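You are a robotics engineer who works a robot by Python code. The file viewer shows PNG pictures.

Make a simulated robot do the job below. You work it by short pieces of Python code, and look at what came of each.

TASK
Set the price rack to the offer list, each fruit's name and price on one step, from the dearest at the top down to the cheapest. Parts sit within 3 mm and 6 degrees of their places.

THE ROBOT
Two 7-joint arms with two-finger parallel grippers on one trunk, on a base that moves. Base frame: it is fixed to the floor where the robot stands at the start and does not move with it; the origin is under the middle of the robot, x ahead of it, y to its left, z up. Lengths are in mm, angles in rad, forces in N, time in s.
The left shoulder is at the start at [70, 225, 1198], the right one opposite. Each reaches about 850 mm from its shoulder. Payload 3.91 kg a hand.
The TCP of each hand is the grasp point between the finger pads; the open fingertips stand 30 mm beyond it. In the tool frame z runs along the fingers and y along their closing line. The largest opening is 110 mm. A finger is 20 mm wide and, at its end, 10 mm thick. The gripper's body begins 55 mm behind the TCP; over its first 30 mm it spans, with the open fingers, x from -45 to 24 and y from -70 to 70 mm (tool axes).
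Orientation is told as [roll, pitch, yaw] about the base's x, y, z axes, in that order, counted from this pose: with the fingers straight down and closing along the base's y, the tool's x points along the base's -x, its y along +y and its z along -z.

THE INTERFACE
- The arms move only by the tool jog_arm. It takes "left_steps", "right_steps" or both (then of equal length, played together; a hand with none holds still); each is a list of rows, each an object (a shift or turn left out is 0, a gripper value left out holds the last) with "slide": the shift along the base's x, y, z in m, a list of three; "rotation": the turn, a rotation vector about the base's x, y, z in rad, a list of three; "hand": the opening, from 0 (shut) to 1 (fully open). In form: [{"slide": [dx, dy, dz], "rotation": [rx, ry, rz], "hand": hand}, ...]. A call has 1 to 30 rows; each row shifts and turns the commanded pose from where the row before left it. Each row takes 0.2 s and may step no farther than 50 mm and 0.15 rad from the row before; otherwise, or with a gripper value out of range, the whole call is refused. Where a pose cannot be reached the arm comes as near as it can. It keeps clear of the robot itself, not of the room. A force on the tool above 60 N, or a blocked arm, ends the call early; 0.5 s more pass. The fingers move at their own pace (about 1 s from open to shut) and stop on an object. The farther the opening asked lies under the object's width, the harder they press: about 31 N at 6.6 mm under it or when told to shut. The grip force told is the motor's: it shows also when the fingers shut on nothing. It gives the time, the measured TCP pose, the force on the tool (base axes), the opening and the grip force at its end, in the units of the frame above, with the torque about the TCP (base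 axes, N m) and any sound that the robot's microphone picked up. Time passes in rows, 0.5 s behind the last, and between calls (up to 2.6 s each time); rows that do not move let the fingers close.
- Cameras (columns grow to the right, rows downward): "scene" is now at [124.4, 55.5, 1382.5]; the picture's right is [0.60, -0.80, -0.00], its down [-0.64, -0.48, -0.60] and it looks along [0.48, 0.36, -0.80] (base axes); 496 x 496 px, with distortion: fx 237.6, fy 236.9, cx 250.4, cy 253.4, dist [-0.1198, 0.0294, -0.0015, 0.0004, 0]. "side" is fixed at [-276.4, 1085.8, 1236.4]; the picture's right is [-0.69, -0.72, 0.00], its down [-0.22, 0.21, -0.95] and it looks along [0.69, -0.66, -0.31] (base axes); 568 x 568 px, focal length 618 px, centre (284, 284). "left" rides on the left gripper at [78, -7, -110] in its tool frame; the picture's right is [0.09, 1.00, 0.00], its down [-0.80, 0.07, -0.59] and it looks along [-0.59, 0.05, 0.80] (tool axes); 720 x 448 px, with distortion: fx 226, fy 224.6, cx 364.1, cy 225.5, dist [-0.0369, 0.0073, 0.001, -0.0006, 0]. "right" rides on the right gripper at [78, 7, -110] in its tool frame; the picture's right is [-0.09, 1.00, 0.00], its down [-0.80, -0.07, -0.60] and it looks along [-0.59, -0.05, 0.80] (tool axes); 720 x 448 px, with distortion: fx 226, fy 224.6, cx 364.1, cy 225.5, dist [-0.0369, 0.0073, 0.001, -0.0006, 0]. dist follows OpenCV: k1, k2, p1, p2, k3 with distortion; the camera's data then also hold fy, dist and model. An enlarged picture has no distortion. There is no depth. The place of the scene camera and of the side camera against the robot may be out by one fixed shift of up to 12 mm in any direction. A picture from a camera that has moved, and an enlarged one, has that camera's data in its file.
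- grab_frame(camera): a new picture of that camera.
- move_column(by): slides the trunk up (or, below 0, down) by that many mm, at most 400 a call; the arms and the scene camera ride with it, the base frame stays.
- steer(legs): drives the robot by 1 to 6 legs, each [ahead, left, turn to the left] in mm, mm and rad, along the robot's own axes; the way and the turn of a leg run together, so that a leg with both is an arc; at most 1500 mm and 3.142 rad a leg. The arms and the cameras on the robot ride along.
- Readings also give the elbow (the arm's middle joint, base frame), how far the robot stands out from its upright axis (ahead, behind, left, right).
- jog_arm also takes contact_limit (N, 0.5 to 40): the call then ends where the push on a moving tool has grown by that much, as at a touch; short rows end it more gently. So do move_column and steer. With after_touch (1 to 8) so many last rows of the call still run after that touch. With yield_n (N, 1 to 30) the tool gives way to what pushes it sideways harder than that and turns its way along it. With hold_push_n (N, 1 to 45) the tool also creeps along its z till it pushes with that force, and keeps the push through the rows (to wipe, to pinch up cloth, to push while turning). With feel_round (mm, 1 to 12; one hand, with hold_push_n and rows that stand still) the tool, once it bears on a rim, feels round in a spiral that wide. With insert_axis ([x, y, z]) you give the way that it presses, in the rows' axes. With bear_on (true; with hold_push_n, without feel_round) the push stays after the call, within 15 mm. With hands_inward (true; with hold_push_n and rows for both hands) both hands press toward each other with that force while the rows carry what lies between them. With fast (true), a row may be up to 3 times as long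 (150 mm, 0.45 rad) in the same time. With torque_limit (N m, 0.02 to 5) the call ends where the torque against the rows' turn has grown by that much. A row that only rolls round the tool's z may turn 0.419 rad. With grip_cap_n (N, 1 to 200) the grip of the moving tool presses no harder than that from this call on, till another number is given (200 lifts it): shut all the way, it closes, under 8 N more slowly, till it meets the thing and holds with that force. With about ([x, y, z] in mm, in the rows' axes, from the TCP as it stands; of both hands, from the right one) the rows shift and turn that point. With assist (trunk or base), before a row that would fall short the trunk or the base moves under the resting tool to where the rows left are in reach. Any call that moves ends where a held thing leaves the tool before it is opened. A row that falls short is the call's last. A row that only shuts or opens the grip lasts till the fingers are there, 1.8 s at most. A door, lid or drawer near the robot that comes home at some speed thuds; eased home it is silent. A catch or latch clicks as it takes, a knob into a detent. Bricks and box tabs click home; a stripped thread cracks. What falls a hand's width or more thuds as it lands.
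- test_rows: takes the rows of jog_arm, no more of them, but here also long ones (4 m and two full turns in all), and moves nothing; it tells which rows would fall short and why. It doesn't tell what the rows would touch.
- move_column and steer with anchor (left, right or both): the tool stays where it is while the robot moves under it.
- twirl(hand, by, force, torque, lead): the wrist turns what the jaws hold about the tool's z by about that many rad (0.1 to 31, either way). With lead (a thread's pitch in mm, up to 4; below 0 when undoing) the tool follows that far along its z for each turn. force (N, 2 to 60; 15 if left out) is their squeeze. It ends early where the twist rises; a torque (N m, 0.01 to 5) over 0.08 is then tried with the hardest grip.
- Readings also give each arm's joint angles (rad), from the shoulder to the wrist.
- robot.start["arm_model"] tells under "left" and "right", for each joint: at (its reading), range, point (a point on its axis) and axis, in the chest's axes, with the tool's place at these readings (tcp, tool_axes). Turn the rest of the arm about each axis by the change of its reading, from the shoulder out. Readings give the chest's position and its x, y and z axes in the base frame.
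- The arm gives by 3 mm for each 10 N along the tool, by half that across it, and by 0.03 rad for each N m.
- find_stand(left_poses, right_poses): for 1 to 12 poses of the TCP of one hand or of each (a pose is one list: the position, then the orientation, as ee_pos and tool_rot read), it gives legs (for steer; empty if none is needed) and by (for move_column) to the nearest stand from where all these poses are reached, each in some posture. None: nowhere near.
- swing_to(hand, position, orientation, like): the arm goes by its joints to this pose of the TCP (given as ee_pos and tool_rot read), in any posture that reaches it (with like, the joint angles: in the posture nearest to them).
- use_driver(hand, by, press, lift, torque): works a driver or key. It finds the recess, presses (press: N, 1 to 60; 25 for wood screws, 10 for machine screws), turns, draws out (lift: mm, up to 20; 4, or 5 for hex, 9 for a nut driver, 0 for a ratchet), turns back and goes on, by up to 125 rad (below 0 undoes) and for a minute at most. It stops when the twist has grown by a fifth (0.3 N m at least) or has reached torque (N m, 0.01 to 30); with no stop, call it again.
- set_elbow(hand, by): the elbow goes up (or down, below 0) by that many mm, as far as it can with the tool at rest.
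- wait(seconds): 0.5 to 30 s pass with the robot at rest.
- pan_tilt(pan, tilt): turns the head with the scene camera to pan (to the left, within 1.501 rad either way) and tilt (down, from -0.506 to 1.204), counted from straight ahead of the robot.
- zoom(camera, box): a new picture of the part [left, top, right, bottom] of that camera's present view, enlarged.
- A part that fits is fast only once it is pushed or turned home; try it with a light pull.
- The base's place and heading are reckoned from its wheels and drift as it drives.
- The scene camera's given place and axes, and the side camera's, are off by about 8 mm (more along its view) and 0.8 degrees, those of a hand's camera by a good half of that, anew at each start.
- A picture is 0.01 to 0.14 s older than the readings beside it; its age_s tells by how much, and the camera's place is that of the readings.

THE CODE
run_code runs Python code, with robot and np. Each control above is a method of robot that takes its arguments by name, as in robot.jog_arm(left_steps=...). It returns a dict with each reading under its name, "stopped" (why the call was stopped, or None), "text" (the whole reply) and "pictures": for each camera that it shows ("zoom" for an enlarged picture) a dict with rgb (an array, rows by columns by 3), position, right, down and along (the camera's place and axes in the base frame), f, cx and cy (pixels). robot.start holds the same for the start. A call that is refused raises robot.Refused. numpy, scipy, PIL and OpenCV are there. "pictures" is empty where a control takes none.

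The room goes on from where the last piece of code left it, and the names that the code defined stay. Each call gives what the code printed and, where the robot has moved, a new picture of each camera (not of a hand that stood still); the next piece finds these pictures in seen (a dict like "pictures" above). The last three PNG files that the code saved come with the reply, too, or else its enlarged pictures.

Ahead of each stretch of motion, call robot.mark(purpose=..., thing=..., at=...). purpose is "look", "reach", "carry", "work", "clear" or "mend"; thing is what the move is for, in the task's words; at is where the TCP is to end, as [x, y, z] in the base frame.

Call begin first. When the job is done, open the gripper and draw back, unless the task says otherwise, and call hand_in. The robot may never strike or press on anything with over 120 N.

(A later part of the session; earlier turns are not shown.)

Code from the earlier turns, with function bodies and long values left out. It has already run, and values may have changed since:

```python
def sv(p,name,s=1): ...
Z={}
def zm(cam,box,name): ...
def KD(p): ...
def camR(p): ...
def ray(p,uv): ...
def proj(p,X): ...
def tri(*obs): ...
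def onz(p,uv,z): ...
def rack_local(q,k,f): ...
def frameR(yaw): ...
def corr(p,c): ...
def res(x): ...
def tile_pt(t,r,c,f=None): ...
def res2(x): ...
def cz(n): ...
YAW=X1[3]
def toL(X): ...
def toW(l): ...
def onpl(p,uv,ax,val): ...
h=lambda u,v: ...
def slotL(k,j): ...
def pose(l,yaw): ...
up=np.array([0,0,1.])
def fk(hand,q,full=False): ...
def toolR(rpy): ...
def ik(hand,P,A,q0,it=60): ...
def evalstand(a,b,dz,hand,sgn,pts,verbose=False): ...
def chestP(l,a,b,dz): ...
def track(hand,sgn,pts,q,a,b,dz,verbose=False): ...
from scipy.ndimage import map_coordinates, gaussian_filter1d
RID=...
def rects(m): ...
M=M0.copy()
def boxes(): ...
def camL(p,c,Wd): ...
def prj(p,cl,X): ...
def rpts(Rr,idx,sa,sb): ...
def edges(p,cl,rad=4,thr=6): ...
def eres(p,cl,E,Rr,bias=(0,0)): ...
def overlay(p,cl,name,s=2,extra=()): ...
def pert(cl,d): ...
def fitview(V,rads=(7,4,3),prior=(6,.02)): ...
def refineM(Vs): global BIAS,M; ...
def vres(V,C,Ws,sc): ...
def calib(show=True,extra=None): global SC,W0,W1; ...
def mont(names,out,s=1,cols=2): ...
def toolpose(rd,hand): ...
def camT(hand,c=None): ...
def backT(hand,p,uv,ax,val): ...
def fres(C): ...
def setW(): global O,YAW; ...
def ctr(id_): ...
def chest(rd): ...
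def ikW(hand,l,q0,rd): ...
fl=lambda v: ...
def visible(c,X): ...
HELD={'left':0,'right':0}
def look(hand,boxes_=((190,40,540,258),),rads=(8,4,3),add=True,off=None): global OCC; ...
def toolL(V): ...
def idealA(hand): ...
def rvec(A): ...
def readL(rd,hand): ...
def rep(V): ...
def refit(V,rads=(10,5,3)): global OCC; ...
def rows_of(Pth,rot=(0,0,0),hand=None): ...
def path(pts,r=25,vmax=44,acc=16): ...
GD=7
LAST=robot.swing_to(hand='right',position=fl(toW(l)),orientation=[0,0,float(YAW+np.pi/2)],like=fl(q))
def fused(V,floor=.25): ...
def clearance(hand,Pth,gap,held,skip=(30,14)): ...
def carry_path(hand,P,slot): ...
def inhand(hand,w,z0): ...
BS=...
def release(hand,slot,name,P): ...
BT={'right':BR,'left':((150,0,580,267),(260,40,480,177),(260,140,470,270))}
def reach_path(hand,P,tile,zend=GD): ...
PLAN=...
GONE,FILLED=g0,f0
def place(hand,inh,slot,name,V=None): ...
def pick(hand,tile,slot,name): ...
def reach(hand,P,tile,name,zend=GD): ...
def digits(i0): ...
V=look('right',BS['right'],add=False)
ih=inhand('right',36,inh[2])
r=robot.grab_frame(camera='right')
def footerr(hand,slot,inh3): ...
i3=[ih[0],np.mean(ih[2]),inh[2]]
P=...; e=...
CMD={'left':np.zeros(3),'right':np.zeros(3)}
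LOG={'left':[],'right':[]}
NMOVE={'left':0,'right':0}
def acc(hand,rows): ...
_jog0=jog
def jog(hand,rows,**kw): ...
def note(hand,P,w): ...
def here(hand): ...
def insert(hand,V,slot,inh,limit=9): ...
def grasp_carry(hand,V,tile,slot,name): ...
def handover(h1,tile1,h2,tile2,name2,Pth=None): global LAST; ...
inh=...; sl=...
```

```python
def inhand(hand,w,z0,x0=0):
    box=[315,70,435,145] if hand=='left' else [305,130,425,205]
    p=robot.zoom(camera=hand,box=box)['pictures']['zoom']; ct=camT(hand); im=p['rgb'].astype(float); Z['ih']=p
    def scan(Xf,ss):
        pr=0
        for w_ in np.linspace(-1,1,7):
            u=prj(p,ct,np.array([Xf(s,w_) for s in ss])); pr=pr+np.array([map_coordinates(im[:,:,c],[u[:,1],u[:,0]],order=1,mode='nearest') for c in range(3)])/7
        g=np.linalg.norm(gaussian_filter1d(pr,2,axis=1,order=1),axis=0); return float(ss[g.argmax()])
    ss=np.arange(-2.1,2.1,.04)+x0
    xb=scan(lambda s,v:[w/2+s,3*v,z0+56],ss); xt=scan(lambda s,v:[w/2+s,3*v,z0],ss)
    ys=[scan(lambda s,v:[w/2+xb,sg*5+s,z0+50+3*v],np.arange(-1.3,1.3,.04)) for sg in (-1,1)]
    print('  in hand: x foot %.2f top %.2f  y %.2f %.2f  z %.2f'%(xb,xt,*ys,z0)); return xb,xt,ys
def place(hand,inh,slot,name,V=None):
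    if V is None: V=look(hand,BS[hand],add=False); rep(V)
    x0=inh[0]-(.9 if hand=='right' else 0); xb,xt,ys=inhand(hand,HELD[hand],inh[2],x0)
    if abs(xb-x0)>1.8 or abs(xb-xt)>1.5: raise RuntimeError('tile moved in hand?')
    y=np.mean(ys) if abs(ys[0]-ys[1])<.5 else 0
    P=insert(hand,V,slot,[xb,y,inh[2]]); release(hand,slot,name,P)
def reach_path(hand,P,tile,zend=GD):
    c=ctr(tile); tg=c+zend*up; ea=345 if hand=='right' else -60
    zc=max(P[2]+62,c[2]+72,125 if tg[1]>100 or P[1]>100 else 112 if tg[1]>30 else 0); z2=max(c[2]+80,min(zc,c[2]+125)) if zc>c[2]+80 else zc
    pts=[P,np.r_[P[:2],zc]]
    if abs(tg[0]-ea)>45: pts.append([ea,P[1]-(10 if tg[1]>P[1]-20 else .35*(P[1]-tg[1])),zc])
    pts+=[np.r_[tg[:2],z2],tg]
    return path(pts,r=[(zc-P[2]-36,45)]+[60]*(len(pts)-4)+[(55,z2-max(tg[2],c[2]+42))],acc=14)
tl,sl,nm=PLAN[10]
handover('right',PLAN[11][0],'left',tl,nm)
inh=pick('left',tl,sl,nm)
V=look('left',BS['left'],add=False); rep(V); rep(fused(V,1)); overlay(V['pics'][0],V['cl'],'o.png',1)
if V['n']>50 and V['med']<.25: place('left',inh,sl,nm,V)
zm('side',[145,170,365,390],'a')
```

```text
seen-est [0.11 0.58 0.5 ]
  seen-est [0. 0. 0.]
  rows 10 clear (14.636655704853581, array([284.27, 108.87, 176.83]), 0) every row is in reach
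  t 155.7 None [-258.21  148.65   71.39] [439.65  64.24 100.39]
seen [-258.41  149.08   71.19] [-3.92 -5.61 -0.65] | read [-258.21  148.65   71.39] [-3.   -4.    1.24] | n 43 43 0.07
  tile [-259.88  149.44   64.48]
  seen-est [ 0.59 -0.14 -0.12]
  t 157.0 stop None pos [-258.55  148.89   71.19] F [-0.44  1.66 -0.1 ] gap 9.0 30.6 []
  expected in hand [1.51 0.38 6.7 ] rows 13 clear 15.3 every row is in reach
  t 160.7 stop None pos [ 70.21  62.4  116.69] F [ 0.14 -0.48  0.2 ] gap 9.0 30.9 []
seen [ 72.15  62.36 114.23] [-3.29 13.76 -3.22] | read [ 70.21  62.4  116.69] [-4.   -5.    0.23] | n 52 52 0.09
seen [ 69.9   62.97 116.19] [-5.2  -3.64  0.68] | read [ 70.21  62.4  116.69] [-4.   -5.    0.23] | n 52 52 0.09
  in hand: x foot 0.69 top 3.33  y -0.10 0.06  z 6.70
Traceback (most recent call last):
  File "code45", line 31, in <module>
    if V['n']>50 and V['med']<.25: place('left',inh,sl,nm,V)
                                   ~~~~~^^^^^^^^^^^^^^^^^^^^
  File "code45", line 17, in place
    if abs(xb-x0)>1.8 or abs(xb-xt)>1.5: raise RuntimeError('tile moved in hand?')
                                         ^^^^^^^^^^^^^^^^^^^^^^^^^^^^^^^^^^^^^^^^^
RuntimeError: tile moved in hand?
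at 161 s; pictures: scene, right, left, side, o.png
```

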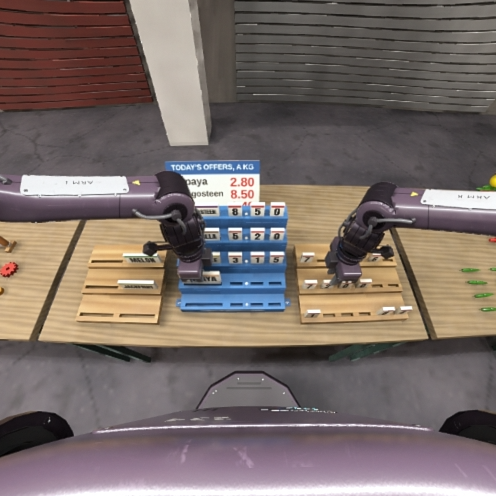

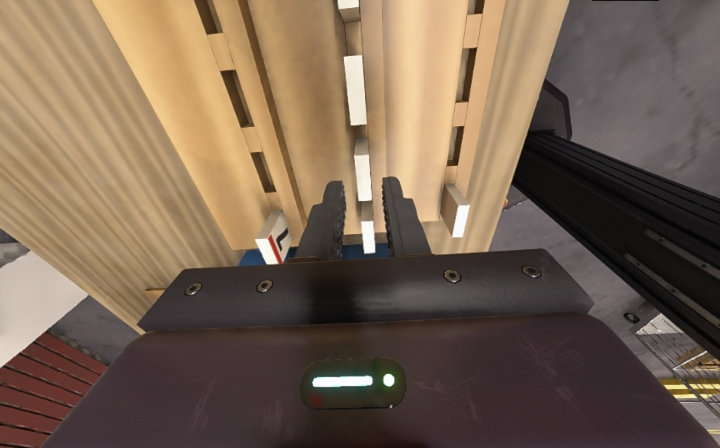

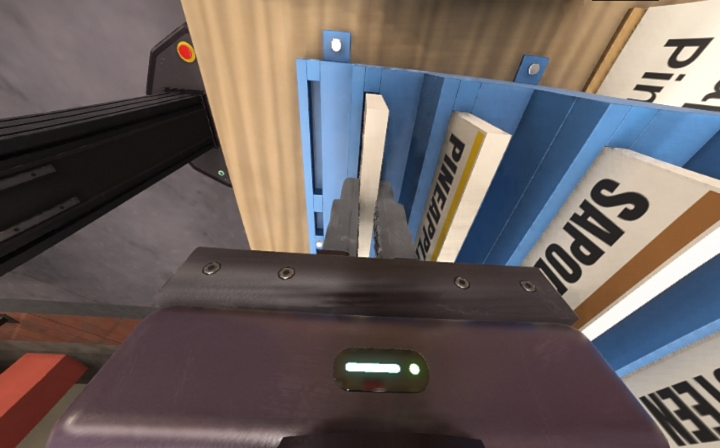

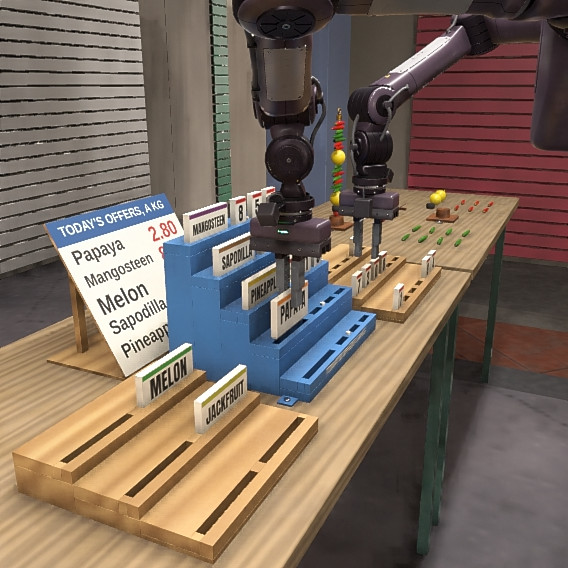

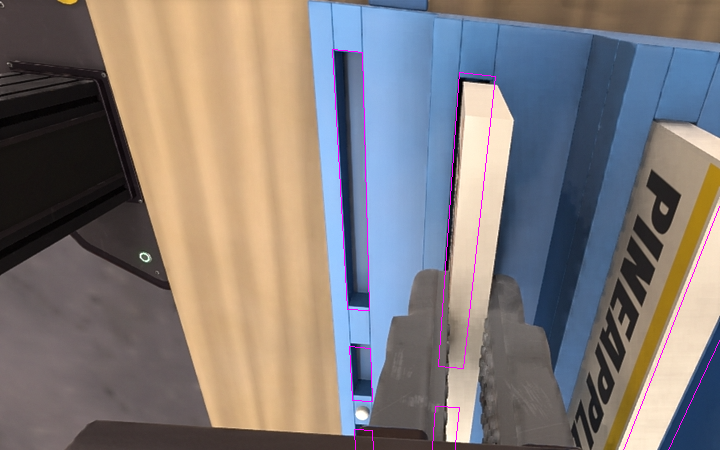

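```python
print(LAST['chest position'],LAST['left_joint angles'],toL(LAST['right_ee_pos']))
LAST=robot.wait(seconds=0.5); print(LAST['clock'],LAST['chest position'],LAST['left_joint angles'],toL(LAST['left_ee_pos']),toL(LAST['right_ee_pos']))
V=look('left',BS['left'],add=False); rep(V); rep(fused(V,1)); inhand('left',110,inh[2],inh[0]); sv(Z['ih'],'a.png',2)
zm('scene',[168,250,238,305],'b')
```

```text
[-7.8, 197.4, 1335.9] [1.574, 0.592, -1.993, 1.775, -1.154, -0.079, 1.178] [442.33  63.12  99.09]
161.2 [-7.7, 197.3, 1335.9] [1.574, 0.592, -1.993, 1.775, -1.154, -0.079, 1.178] [ 70.46  62.2  116.69] [442.33  63.12  98.99]
seen [ 72.24  62.13 113.98] [-3.02 12.62 -3.51] | read [ 70.46  62.2  116.69] [-4.   -5.    0.23] | n 52 52 0.08
seen [ 70.14  62.8  116.16] [-5.06 -3.32  0.18] | read [ 70.46  62.2  116.69] [-4.   -5.    0.23] | n 52 52 0.08
  in hand: x foot 0.69 top 3.33  y -0.10 0.06  z 6.70
at 161 s; pictures: scene, side, a.png, b.png
```

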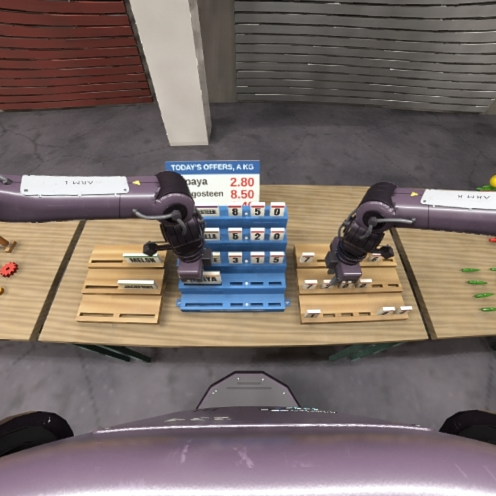

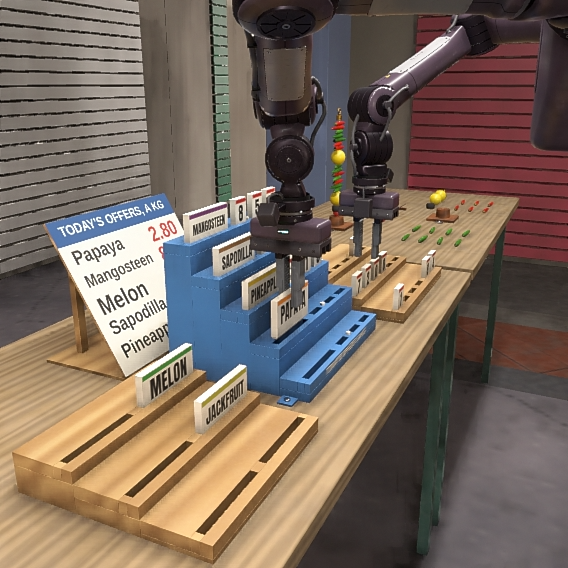

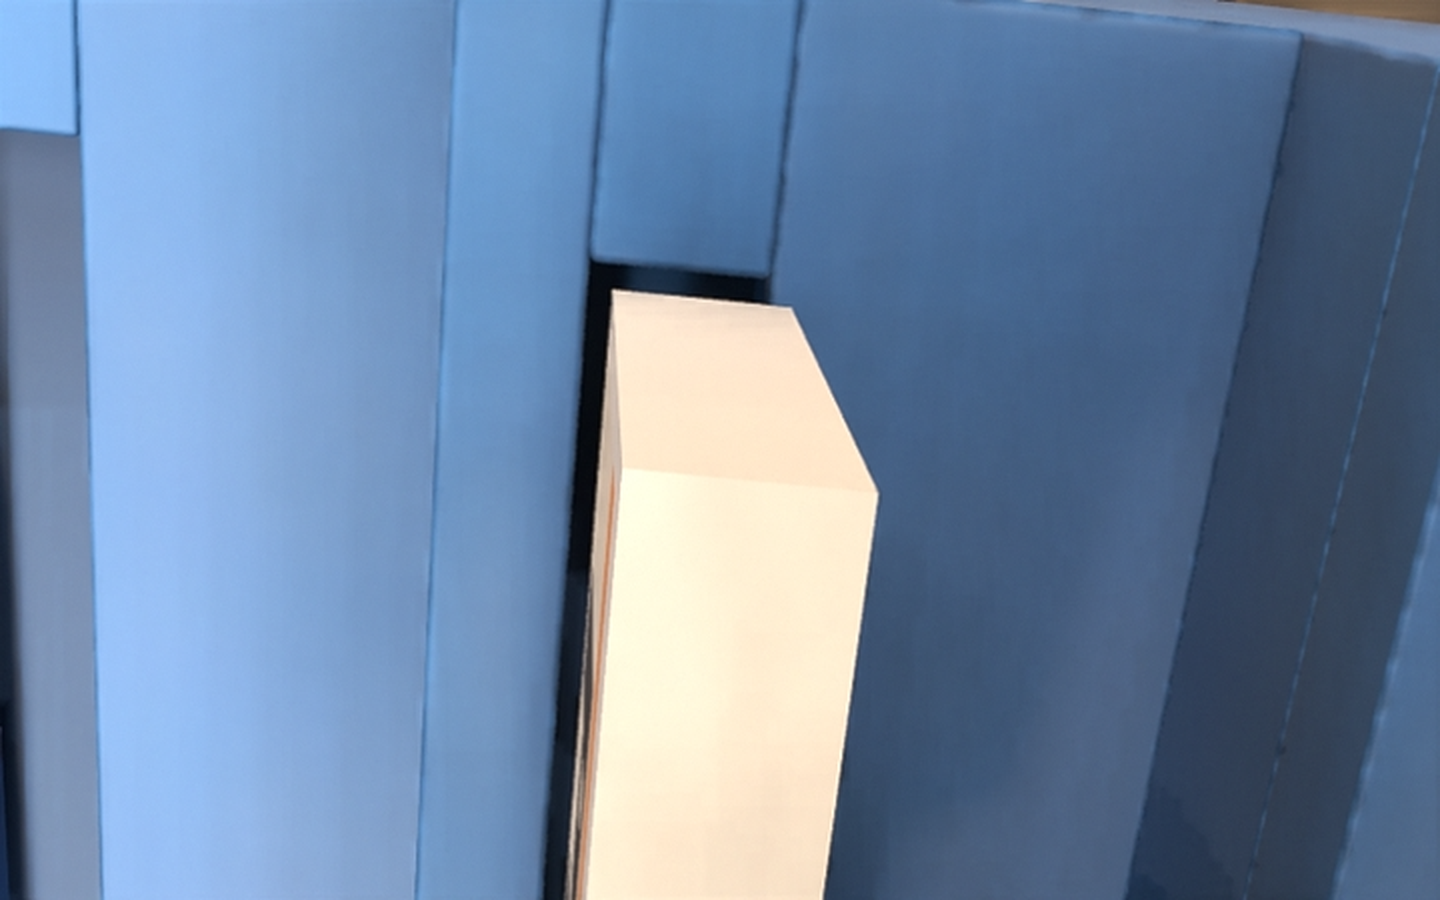

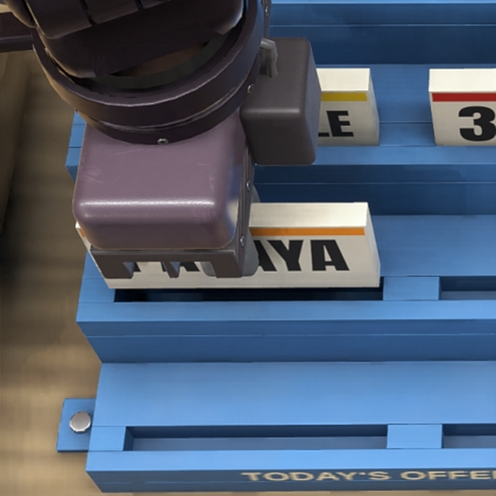

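```python
def direct_left(V,slot,z0):
    P,A=toolL(fused(V,1)); zs=P[2]-ctr(slot)[2]
    return P,A,zs
P,A,zs=direct_left(V,sl,inh[2])
sc_=np.array([backT('left',Z['ih'],(u-.5,v-.5),2,zs) for u,v in ((296,129),(385,138))]); ft=np.array([backT('left',Z['ih'],(u-.5,v-.5),2,inh[2]+56) for u,v in ((306,145),(396,154.5))])
print(sc_,ft); d=ft.mean(0)-sc_.mean(0); print('direct a,b',-(d[0]+.4),d[1]); print('model',P+A@np.array([.69,0,inh[2]+58])-ctr(sl))
dm=P+A@np.array([.69,0,inh[2]+58])-ctr(sl)
if abs(-(d[0]+.4)-dm[0])<.8 and abs(d[1]-dm[1])<.6:
    LOG['left']=[]
    P=insert('left',V,sl,[.69-(-(d[0]+.4)-dm[0]),-.15,inh[2]]); release('left',sl,nm,P)
zm('side',[145,170,365,390],'a')
```

```text
[[56.29 -6.22 71.06]
 [56.28  4.28 71.06]] [[55.65 -5.06 62.7 ]
 [55.61  5.14 62.7 ]]
direct a,b 0.2560724278846379 1.008287467997949
model [0.   0.78 6.36]
  seen-est [0. 0. 0.]
  foot error [0.26 0.63 6.36]
  t 162.8 stop None pos [70.31 60.12 98.69] F [ 0.14  0.37 -0.1 ] gap 9.0 30.8 []
  seated: at [69.87 61.21 97.39] left to go 3.6
Traceback (most recent call last):
  File "code47", line 11, in <module>
    P=insert('left',V,sl,[.69-(-(d[0]+.4)-dm[0]),-.15,inh[2]]); release('left',sl,nm,P)
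  File "code44", line 26, in insert
    if left_>2.3: raise RuntimeError('not seated')
                  ^^^^^^^^^^^^^^^^^^^^^^^^^^^^^^^^
RuntimeError: not seated
at 163 s; pictures: scene, left, side, 397_zoom.png, 398_zoom.png, 399_zoom.png
```

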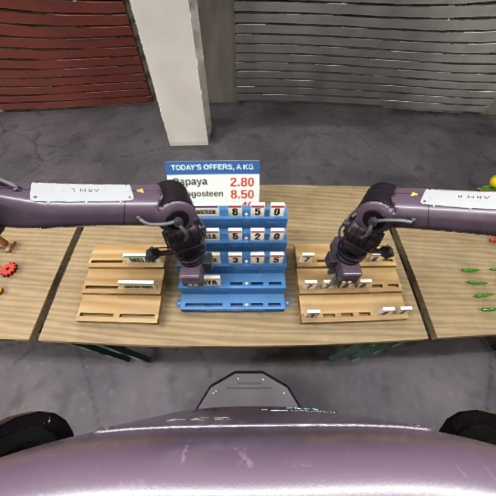

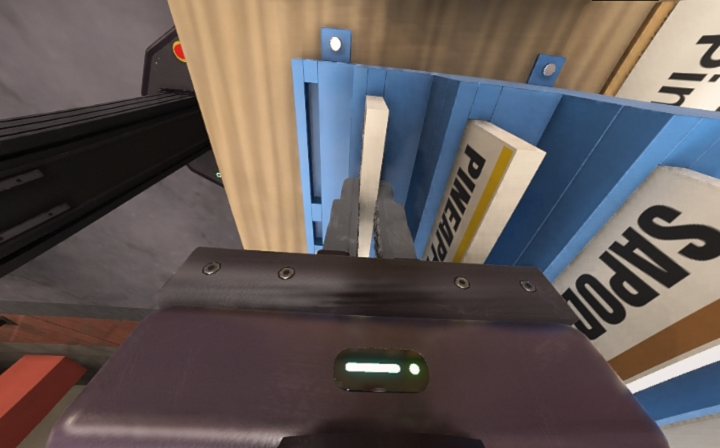

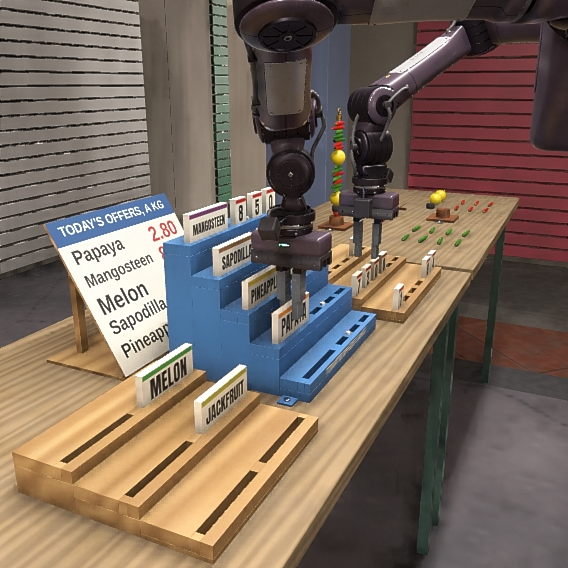

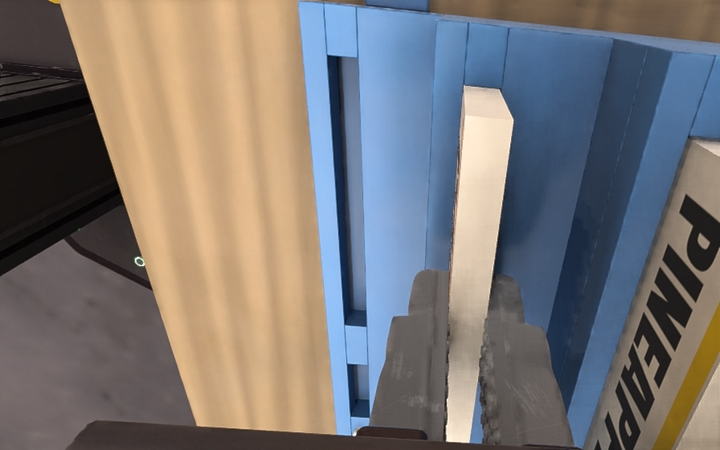

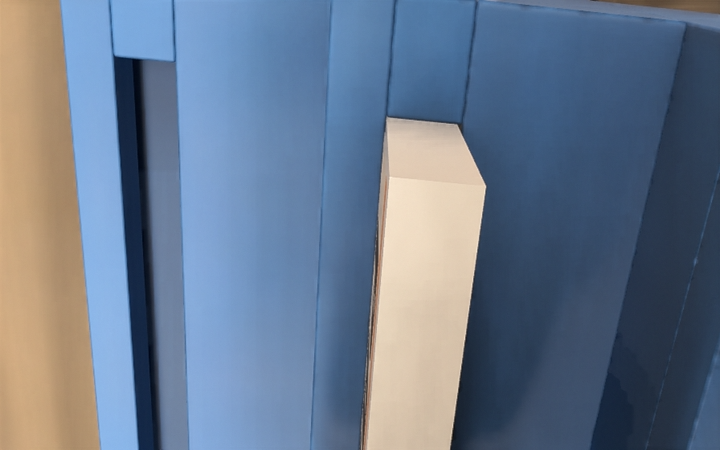

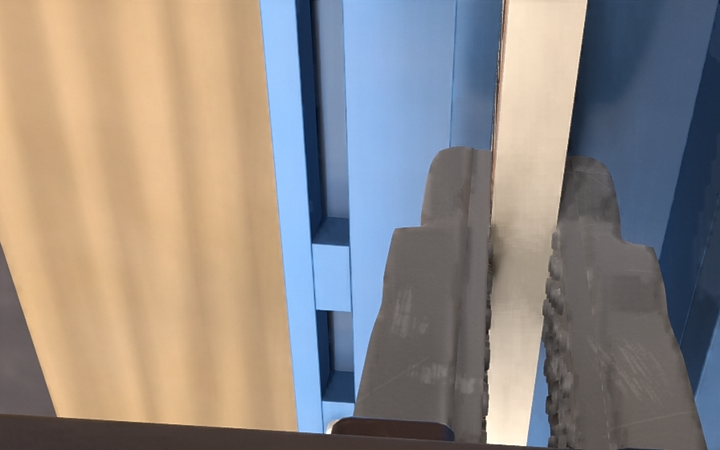

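```python
jog('left',rows_of(np.array([[0,0,0],[0,0,-2.6],[0,0,-4.6]])),contact_limit=7)
P=toolL(fused(look('left',BS['left'],add=False),1))[0]; print(P,P[2]-(ctr(sl)[2]+42+inh[2]))
assert P[2]-(ctr(sl)[2]+42+inh[2])<2.3
release('left',sl,nm,P); LOG['left']=[]
handover('left',PLAN[14][0],'right',PLAN[11][0],PLAN[11][2])
digits(11)
zm('scene',[170,195,295,315],'a')
```

```text
t 163.4 stop None pos [70.75 60.7  94.89] F [0.65 1.15 1.4 ] gap 9.0 30.7 []
[70.11 61.   92.57] -1.21954694071826
  t 164.2 stop None pos [69.   58.05 94.69] F [ 0.02 -0.22  0.3 ] gap 23.9 0.0 []
  seen-est [0. 0. 0.]
  seen-est [-0.42 -0.03 -0.26]
  rows 11 clear (13.299288114260776, array([ 64.78,  59.59, 130.4 ]), 0) every row is in reach
  t 167.5 None [-128.98  152.27  114.79] [439.94  65.31  55.79]
digit tile 2 ('D', 1, 1) ('S', 1, 1)
seen [439.95  65.2   55.5 ] [ 1.8  -0.08  1.65] | read [439.94  65.31  55.79] [ 2.   -1.   -0.35] | n 56 59 0.1
  tile [440.2   64.59  49.24]
  seen-est [-0.25  0.5  -0.59]
  t 168.3 stop None pos [440.17  65.33  55.29] F [-0.54 -0.86 -0.4 ] gap 9.2 30.8 []
  expected in hand [0.26 0.62 6.26] rows 11 clear 14.0 every row is in reach
  t 170.9 stop None pos [166.67  62.17 120.69] F [ 0.32 -0.01 -1.1 ] gap 9.2 30.7 []
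seen [165.29  61.56 120.3 ] [ 0.16 -2.78  0.86] | read [166.67  62.17 120.69] [-0.   -1.   -0.35] | n 103 103 0.14
  in hand: x foot -0.10 top 0.06  y -0.14 0.14  z 6.26
  seen-est [-0.86 -0.11 -0.62]
  foot error [-0.29 -0.02 11.53]
  t 173.2 stop None pos [166.36  61.64  93.59] F [-1.35 -0.45  0.1 ] gap 9.2 31.6 []
  seated: at [166.24  62.11  93.  ] left to go -0.4
  t 174.8 stop None pos [166.28  61.14  93.09] F [ 1.45 -0.12 -1.  ] gap 24.1 0.1 []
digit tile 8 ('D', 0, 4) ('S', 1, 2)
  seen-est [-0.28 -0.13 -0.13]
  rows 17 clear (11.273271370953665, array([169.12,  61.26, 128.37]), 0) every row is in reach
  t 179.3 stop None pos [608.42 -24.07  40.09] F [-0.78  0.19  0.7 ] gap 24.1 0.1 []
seen [607.68 -22.69  38.66] [-1.22  1.51  0.75] | read [608.42 -24.07  40.09] [-2.    2.    0.65] | n 55 56 0.14
  tile [607.99 -20.15  33.99]
  seen-est [-0.23 -1.97 -1.75]
  t 180.3 stop None pos [609.11 -20.27  40.49] F [-0.79  1.58  0.2 ] gap 9.1 31.1 []
  expected in hand [ 0.19 -0.19  4.75] rows 14 clear 13.7 every row is in reach
  t 184.1 stop None pos [225.39  63.38 121.99] F [ 0.83  0.22 -0.5 ] gap 9.1 31.2 []
seen [225.88  63.05 121.92] [-1.93 -1.91  0.37] | read [225.39  63.38 121.99] [-4.    2.   -0.35] | n 106 106 0.14
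  in hand: x foot -0.09 top 0.15  y -0.30 -0.10  z 4.75
  seen-est [-0.37  0.69  0.38]
  foot error [-0.17  0.75 13.67]
  t 186.0 stop None pos [227.14  62.07  91.79] F [-1.29 -0.58  4.6 ] gap 9.1 30.7 []
  seated: at [226.56  61.79  91.72] left to go -0.1
  t 187.2 stop None pos [226.67  62.25  93.29] F [-0.56  0.21 -0.6 ] gap 24.3 0.1 []
digit tile 0 ('D', 1, 3) ('S', 1, 3)
  seen-est [0.15 0.68 0.69]
  rows 14 clear (13.04016728512886, array([231.41,  61.39, 130.14]), 0) every row is in reach
  t 191.0 stop None pos [554.58  63.11  57.29] F [ 0.45 -1.35  0.  ] gap 24.3 0.0 []
seen [553.51  63.14  57.66] [-4.2   0.66  1.05] | read [554.58  63.11  57.29] [-6.    3.   -0.34] | n 40 44 0.14
  tile [552.06  64.59  49.24]
  seen-est [ 1.15 -1.03  1.17]
  t 192.0 stop None pos [553.71  64.19  56.79] F [ 0.32 -0.01  0.2 ] gap 8.7 30.6 []
  expected in hand [-0.37 -0.16  7.98] rows 11 clear 14.4 every row is in reach
  t 195.2 stop None pos [278.93  60.77 120.09] F [-0.43  0.27 -0.9 ] gap 8.7 31.1 []
seen [278.17  59.47 120.99] [13.95 -4.33  1.09] | read [278.93  60.77 120.09] [ 1.   -1.    2.65] | n 57 57 0.15
  in hand: x foot -0.89 top -0.73  y -0.34 -0.18  z 7.98
  seen-est [ 0.21 -0.52 -0.41]
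  foot error [-0.92  0.18  9.53]
  t 197.0 stop None pos [279.53  60.65  95.09] F [-2.68  0.26  3.8 ] gap 8.7 30.9 []
  seated: at [279.33  61.21  94.4 ] left to go -0.7
  t 198.5 stop None pos [279.82  60.86  94.79] F [-0.79 -0.66 -0.6 ] gap 23.9 0.1 []
at 199 s; pictures: scene, right, left, side, a.png
```

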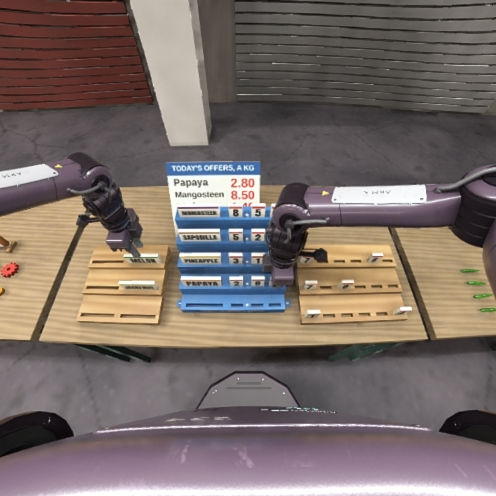

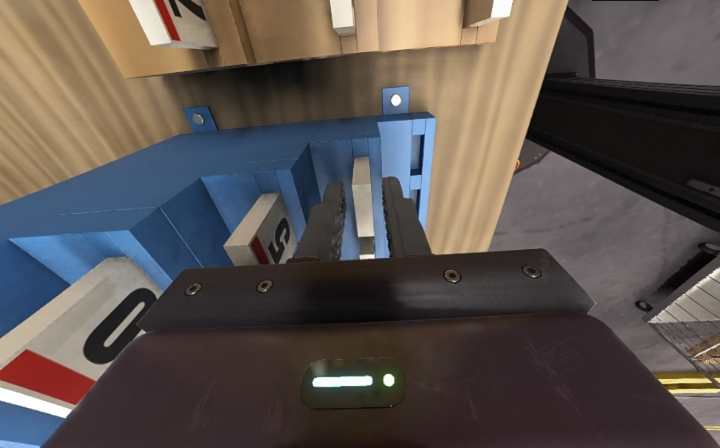

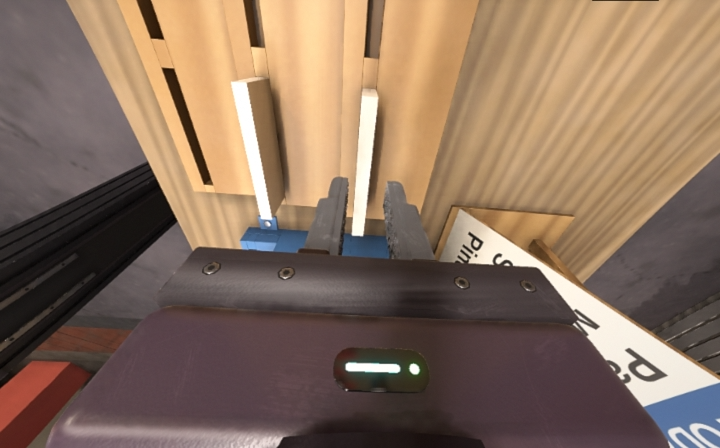

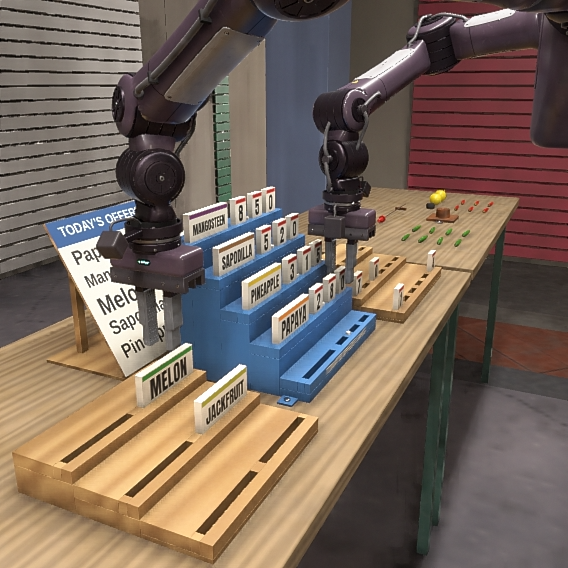

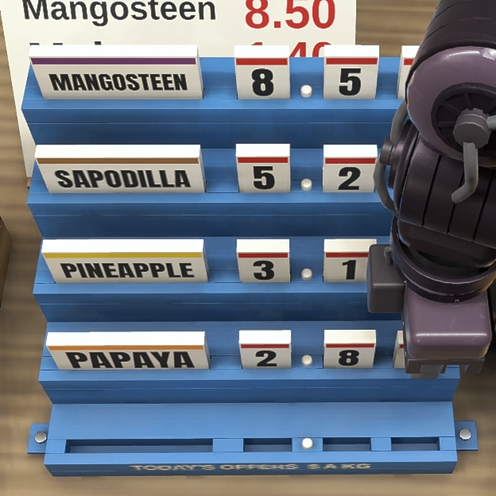

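```python
_rects0=rects; RID0=list(RID)
def rects(m):
    o=[]
    for t,i,j in RID:
        if t=='S': o.append([m[4+2*j],m[5+2*j],m[2]+i*m[0],m[3]+i*m[0],i*m[1]])
        elif t=='T': o.append([0,309.0,i*m[0],(i+1)*m[0],i*m[1]])
        else:
            g=m[12:20] if t=='D' else m[20:28]; a=g[0]+j*g[3]; b=g[1]+i*g[4]
            o.append([a-g[6]/2,a+g[6]/2,b-g[7]/2,b+g[7]/2,g[2]+i*g[5]])
    return np.array(o)
RID=RID0+[('T',k,0) for k in range(3)]
def edges(p,cl,rad=4,thr=6):
    Rr=rects(M); rows=[]
    for n,id_ in enumerate(RID):
        if id_ in GONE or id_ in FILLED: continue
        if id_[0]=='T':
            rows+=[(n,s_,0,0,-1) for s_ in np.linspace(.01,.99,40)]
            for s_ in (.1,.3,.5,.6,.7,.85): rows+=[(n,0,s_,-1,0),(n,1,s_,1,0)]
            continue
        na=9 if Rr[n,1]-Rr[n,0]>60 else 4
        for s_ in np.linspace(.14,.86,na): rows+=[(n,s_,0,0,-1),(n,s_,1,0,1)]
        for s_ in (.3,.5,.7): rows+=[(n,0,s_,-1,0),(n,1,s_,1,0)]
    rows=np.array(rows); idx=rows[:,0].astype(int); X=rpts(Rr,idx,rows[:,1],rows[:,2]); N=np.c_[rows[:,3:5],np.zeros(len(X))]
    T=np.c_[-N[:,1],N[:,0],N[:,2]]
    u=prj(p,cl,X); t=prj(p,cl,X+T)-u; t/=np.linalg.norm(t,axis=1)[:,None]; n=np.c_[-t[:,1],t[:,0]]
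    n*=np.sign(((prj(p,cl,X+N)-u)*n).sum(1))[:,None]
    H,W_=p['rgb'].shape[:2]; mg=rad+4
    ok=(((X-cl[0])@cl[1][2])>30)&(u[:,0]>mg)&(u[:,0]<W_-mg)&(u[:,1]>mg)&(u[:,1]<H-mg)&visible(cl[0],X+2*N)&visible(cl[0],X-2*N)
    idx,rows,u,t,n=idx[ok],rows[ok],u[ok],t[ok],n[ok]
    im=p['rgb'].astype(float)[:,:,2]
    ss=np.arange(-rad-1,rad+1.01,.25); pr=0
    for w in (-2,-1,0,1,2):
        q=u[:,None]+ss[None,:,None]*n[:,None]+w*t[:,None]
        pr=pr+map_coordinates(im,[q[...,1],q[...,0]],order=1)/5
    g=gaussian_filter1d(pr,2.5,axis=1,order=1)*4*np.where(idx<20,1,-1)[:,None]
    k=g[:,4:-4].argmax(1)+4; ar=np.arange(len(k)); a_,b_,c_=g[ar,k-1],g[ar,k],g[ar,k+1]
    ok=(b_>thr)&(b_>a_)&(b_>=c_)
    d=ss[k]+.25*.5*(a_-c_)/np.where(ok,a_-2*b_+c_,1)
    return dict(idx=idx[ok],sa=rows[ok,1],sb=rows[ok,2],n=n[ok],uv=(u+d[:,None]*n)[ok])
BS={'right':((190,40,470,215),(280,120,490,251),(310,40,430,160)),'left':((290,45,560,213),(300,55,460,155),(270,140,460,258))}
U=look('right',BS['right'],add=False); rep(U); rep(fused(U,1))
tl,sl,nm=PLAN[14]
handover('right',PLAN[15][0],'left',tl,nm)
inh=pick('left',tl,sl,nm)
V=look('left',BS['left'],add=False); rep(V); rep(fused(V,1)); overlay(V['pics'][0],fused(V,1)['cl'],'o.png',1)
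ih=inhand('left',110,inh[2],inh[0]); sv(Z['ih'],'a.png',2); print([x[1]+CMD['left'] for x in LOG['left']])
```

```text
seen [279.2   60.97  94.28] [ 1.04 -2.43 -0.5 ] | read [279.82  60.86  94.79] [-2.    1.    2.65] | n 97 99 0.25
seen [279.29  61.1   94.28] [-0.5  -0.74  1.26] | read [279.82  60.86  94.79] [-2.    1.    2.65] | n 97 99 0.25
  seen-est [ 0.12 -0.18 -0.06]
  seen-est [ 0.3   1.56 -0.68]
  rows 9 clear (14.194727433966591, array([282.15,  59.06, 131.29]), 0) every row is in reach
  t 201.3 None [-129.58  148.97   72.29] [385.22 -20.59  84.29]
seen [-130.08  148.96   72.02] [-2.39 -3.75 -0.58] | read [-129.58  148.97   72.29] [-1.   -6.    1.24] | n 59 59 0.1
  tile [-130.04  149.44   64.48]
  seen-est [ 0.01 -0.12  0.25]
  t 202.3 stop None pos [-131.41  149.24   71.69] F [0.45 0.9  0.5 ] gap 9.0 30.9 []
  expected in hand [-0.01  0.5   7.54] rows 13 clear 15.9 every row is in reach
  t 205.8 stop None pos [67.86 11.23 76.49] F [-0.62 -0.51 -1.  ] gap 9.0 30.7 []
seen [66.87 12.81 76.12] [-3.09 -8.87 -4.07] | read [67.86 11.23 76.49] [-3.   -6.   -0.77] | n 51 54 0.14
seen [67.15 12.86 76.  ] [-3.21 -5.38 -2.82] | read [67.86 11.23 76.49] [-3.   -6.   -0.77] | n 51 54 0.14
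  in hand: x foot -0.67 top -0.87  y -0.06 0.18  z 7.54
[array([69.46, 12.95, 76.29]), array([70.02, 15.83, 75.03]), array([69.67, 13.79, 76.25])]
at 206 s; pictures: scene, right, left, side, o.png, a.png
```

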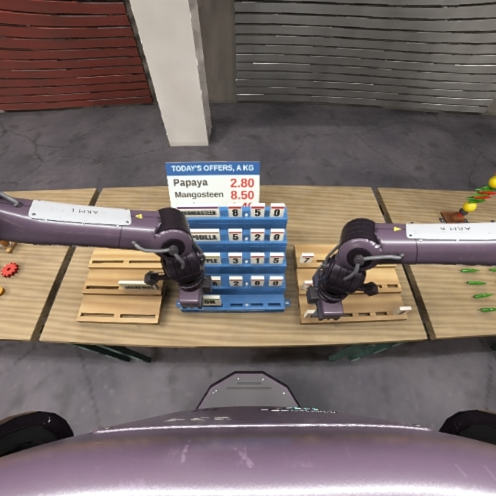

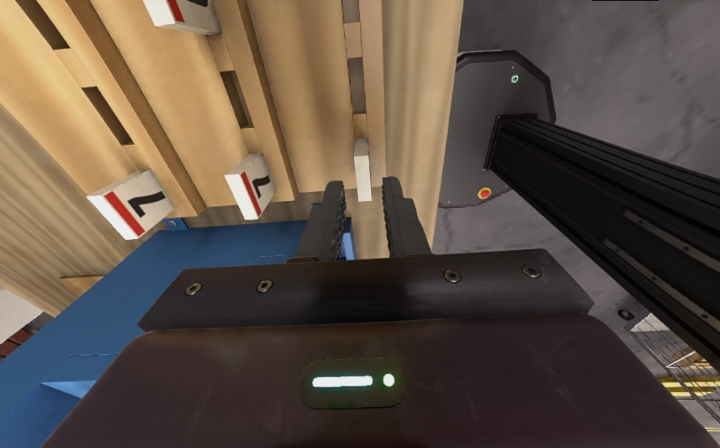

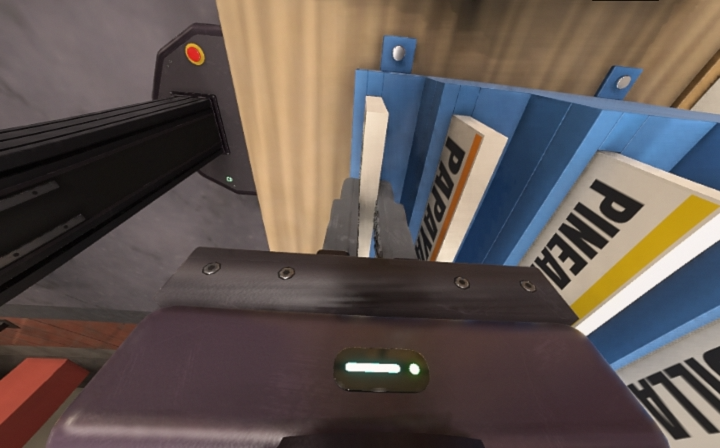

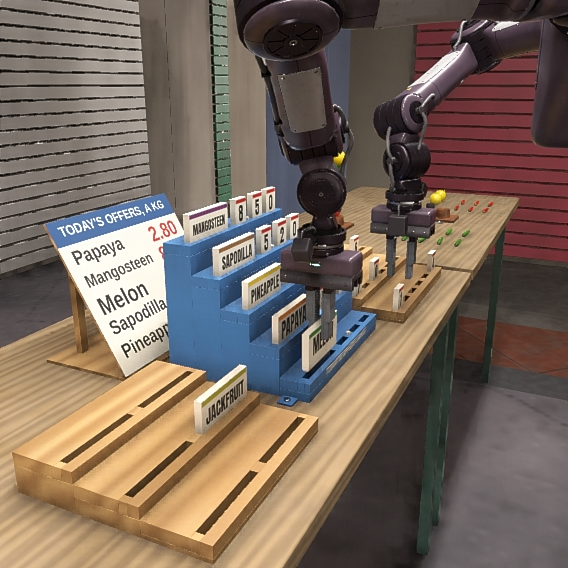

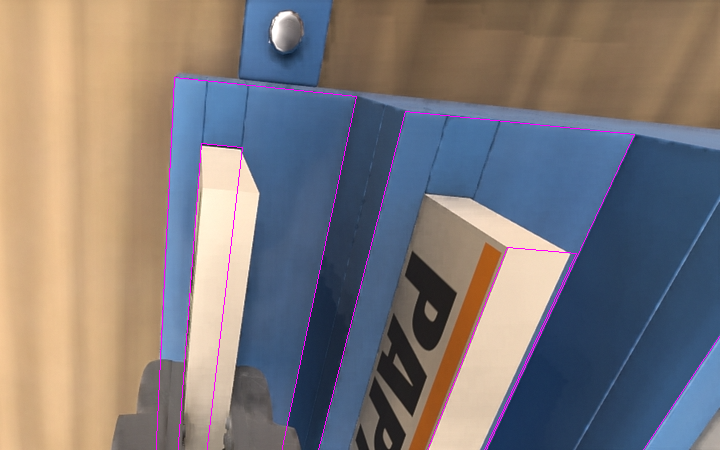

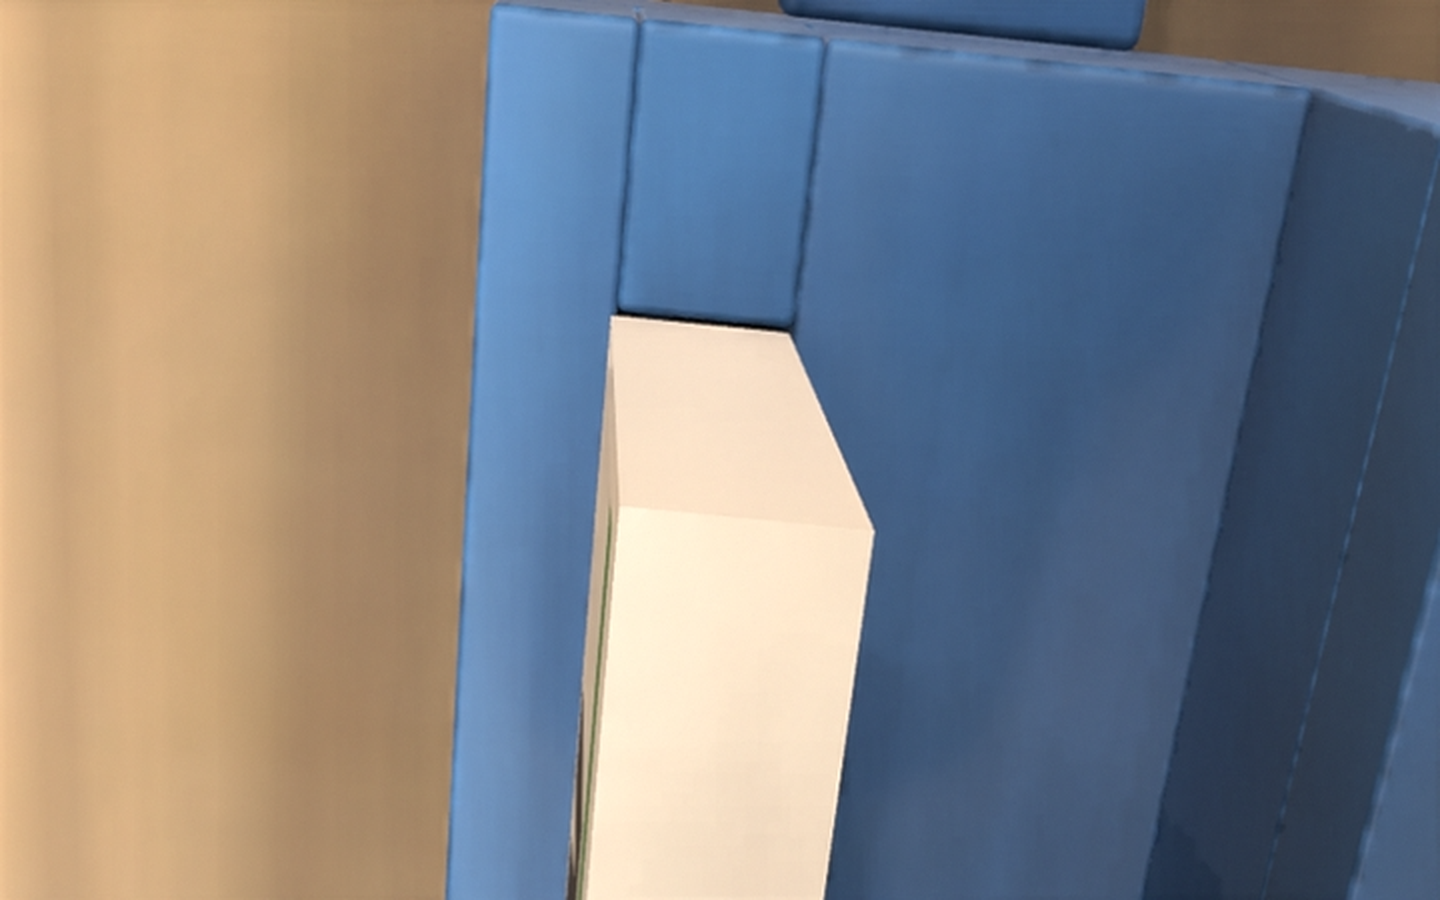

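```python
def insert(hand,V,slot,inh,limit=9):
    s_=ctr(slot); P0_,A=toolL(fused(V,1)); P=note(hand,P0_,1.); e=s_-(P+A@(np.array(inh)+[0,0,58])); print('  foot error',-e)
    if np.abs(e[:2]).max()>4: raise RuntimeError('far off')
    d0=6
    if np.abs((P-P0_)[:2]).max()>1.1 and -e[2]>8:
        dz=e[2]+4; jog(hand,rows_of(np.array([[0,0,0],[e[0]*.7,e[1]*.7,dz*.55],[e[0],e[1],dz]])),contact_limit=limit)
        P0_,A=toolL(fused(look(hand,BS[hand],add=False),1)); P=note(hand,P0_,1.5); e=s_-(P+A@(np.array(inh)+[0,0,58])); print('  foot error',-e); d0=2.4
    drop=-e[2]+16+.8
    rows=rows_of(np.array([[0,0,0],[e[0]*.7,e[1]*.7,-.4*d0],[e[0],e[1],-d0]]))
    n=int(np.ceil((drop-d0)/4.8)); rows+=rows_of(np.outer(np.linspace(0,d0-drop,n+1),up))
    jog(hand,rows,contact_limit=limit)
    U=look(hand,BS[hand],add=False); P=toolL(fused(U,1))[0]; left_=P[2]-(s_[2]+42+inh[2]); print('  seated: at',P,'left to go %.1f'%left_)
    if left_>2.3: raise RuntimeError('not seated')
    return P
place('left',inh,sl,nm,V)
zm('side',[160,180,380,400],'a')
```

```text
in hand: x foot -0.67 top -0.87  y -0.06 0.18  z 7.54
  seen-est [-1.29 -0.55  0.02]
  foot error [-0.21 -0.65 10.44]
  t 206.6 stop None pos [69.84 12.51 70.99] F [ 0.35 -0.77 -1.1 ] gap 9.0 30.9 []
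  seen-est [ 1.09 -0.55 -0.19]
  foot error [ 0.45 -0.43  3.81]
  t 208.2 stop None pos [69.92 12.16 48.19] F [-0.57 -1.5   0.1 ] gap 9.0 31.1 []
  seated: at [69.93 14.41 49.27] left to go -0.3
  t 209.0 stop None pos [70.25 12.46 48.69] F [-0.68  0.47  0.1 ] gap 24.0 0.1 []
at 209 s; pictures: scene, left, side, a.png
```

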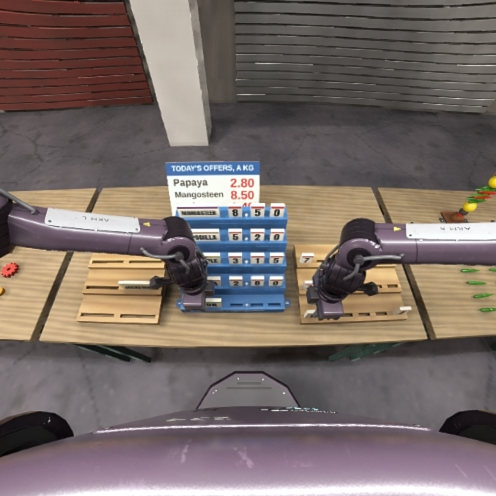

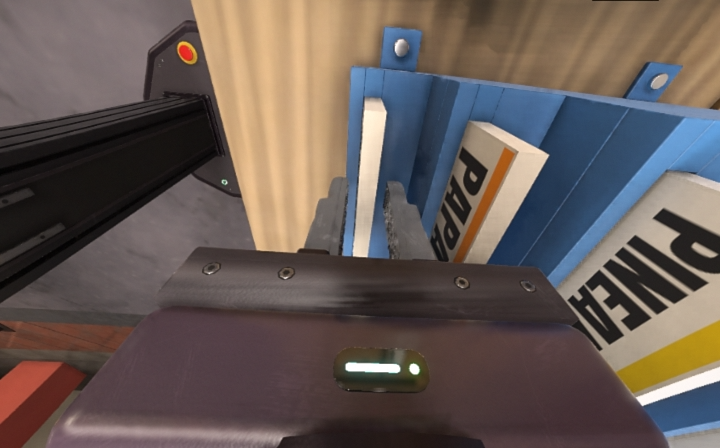

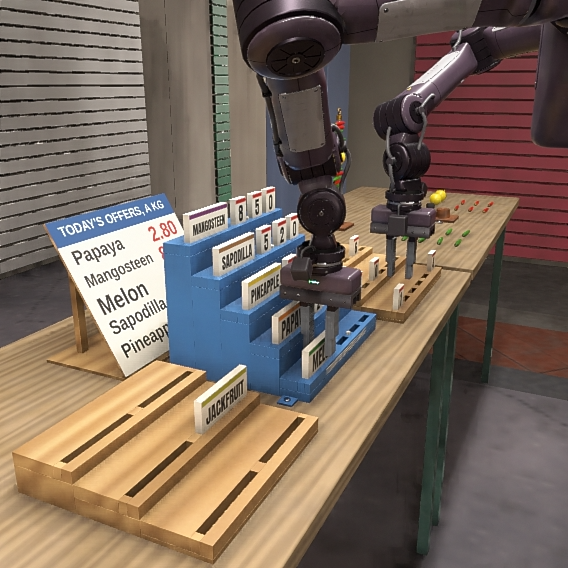

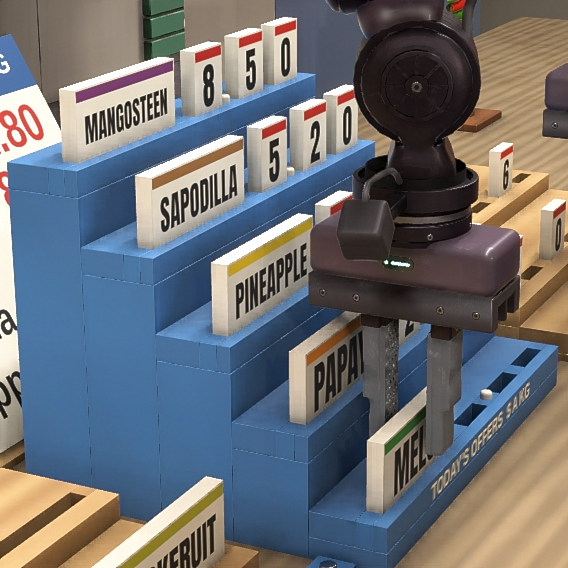

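```python
def drawback(hand,end,via):
    P=here(hand); Pth=path([P,P+66*up,via,end],r=[(30,45),70],acc=14); rows=rows_of(Pth)
    k=next(i for i in range(len(rows)) if (Pth[i,0]<-60 if hand=='left' else Pth[i,0]>360)); rows[k]['hand']=1.0
    c1=clearance(hand,Pth,24,0,skip=(40,0)); c2=clearance(hand,Pth[k:],110,0,skip=(0,0)); t=robot.test_rows(**{hand+'_steps':rows})['text']; print(len(rows),k,c1,c2,t)
    if min(c1[0],c2[0])<9 or not t.startswith('every'): raise RuntimeError('path')
    robot.mark(purpose='clear',thing='price rack',at=fl(toW(end))); jog(hand,rows)
drawback('left',np.array([-250,140,190.]),np.array([-80,10,140.]))
tl,sl,nm=PLAN[15]
P2=note('right',toolL(fused(look('right',BT['right'],add=False)))[0],.5); tg=ctr(tl)+GD*up; print(P2,tg)
assert np.abs((P2-tg)[:2]).max()<4
robot.mark(purpose='reach',thing=nm,at=fl(toW(tg))); jog('right',rows_of(path([P2,tg],acc=10)))
inh=pick('right',tl,sl,nm)
V=look('right',BS['right'],add=False); rep(V); rep(fused(V,1)); overlay(V['pics'][0],fused(V,1)['cl'],'o.png',1)
ih=inhand('right',36,inh[2],inh[0]-.9); overlay(Z['ih'],fused(V,1)['cl'],'a.png',1)
```

```text
seen-est [0.6  0.45 0.79]
13 6 (13.861560740476754, array([65.44, 14.26, 90.  ]), 1) (59.80871010824819, array([-66.56,  18.13, 139.02]), 0) every row is in reach
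  t 212.6 stop None pos [-250.44  140.37  188.09] F [ 1.05 -0.61  0.5 ] gap 109.9 0.1 []
  seen-est [-0.77 -0.18 -0.18]
[384.   -20.21  83.95] [384.27 -20.15  40.99]
  t 213.7 stop None pos [384.15 -20.61  40.19] F [-0.29 -0.21  0.2 ] gap 23.9 0.0 []
seen [383.79 -20.32  40.2 ] [-3.55  1.    0.14] | read [384.15 -20.61  40.19] [-4.    2.    1.65] | n 35 38 0.12
  tile [384.27 -20.15  33.99]
  seen-est [-0.51 -0.14 -0.65]
  t 214.5 stop None pos [384.44 -20.4   41.59] F [-0.03 -0.63  0.4 ] gap 9.2 30.9 []
  expected in hand [ 0.49 -0.19  6.21] rows 10 clear 14.4 every row is in reach
  t 217.7 stop None pos [169.44  14.08  73.89] F [1.01 0.69 0.5 ] gap 9.2 30.9 []
seen [167.44  14.59  72.83] [-4.36 -7.28  1.31] | read [169.44  14.08  73.89] [-4.    2.    1.65] | n 76 78 0.23
seen [168.04  14.49  73.31] [-3.04  0.74  1.6 ] | read [169.44  14.08  73.89] [-4.    2.    1.65] | n 76 78 0.23
  in hand: x foot 0.13 top 0.53  y -0.18 -0.02  z 6.21
at 218 s; pictures: scene, right, left, side, o.png, a.png
```

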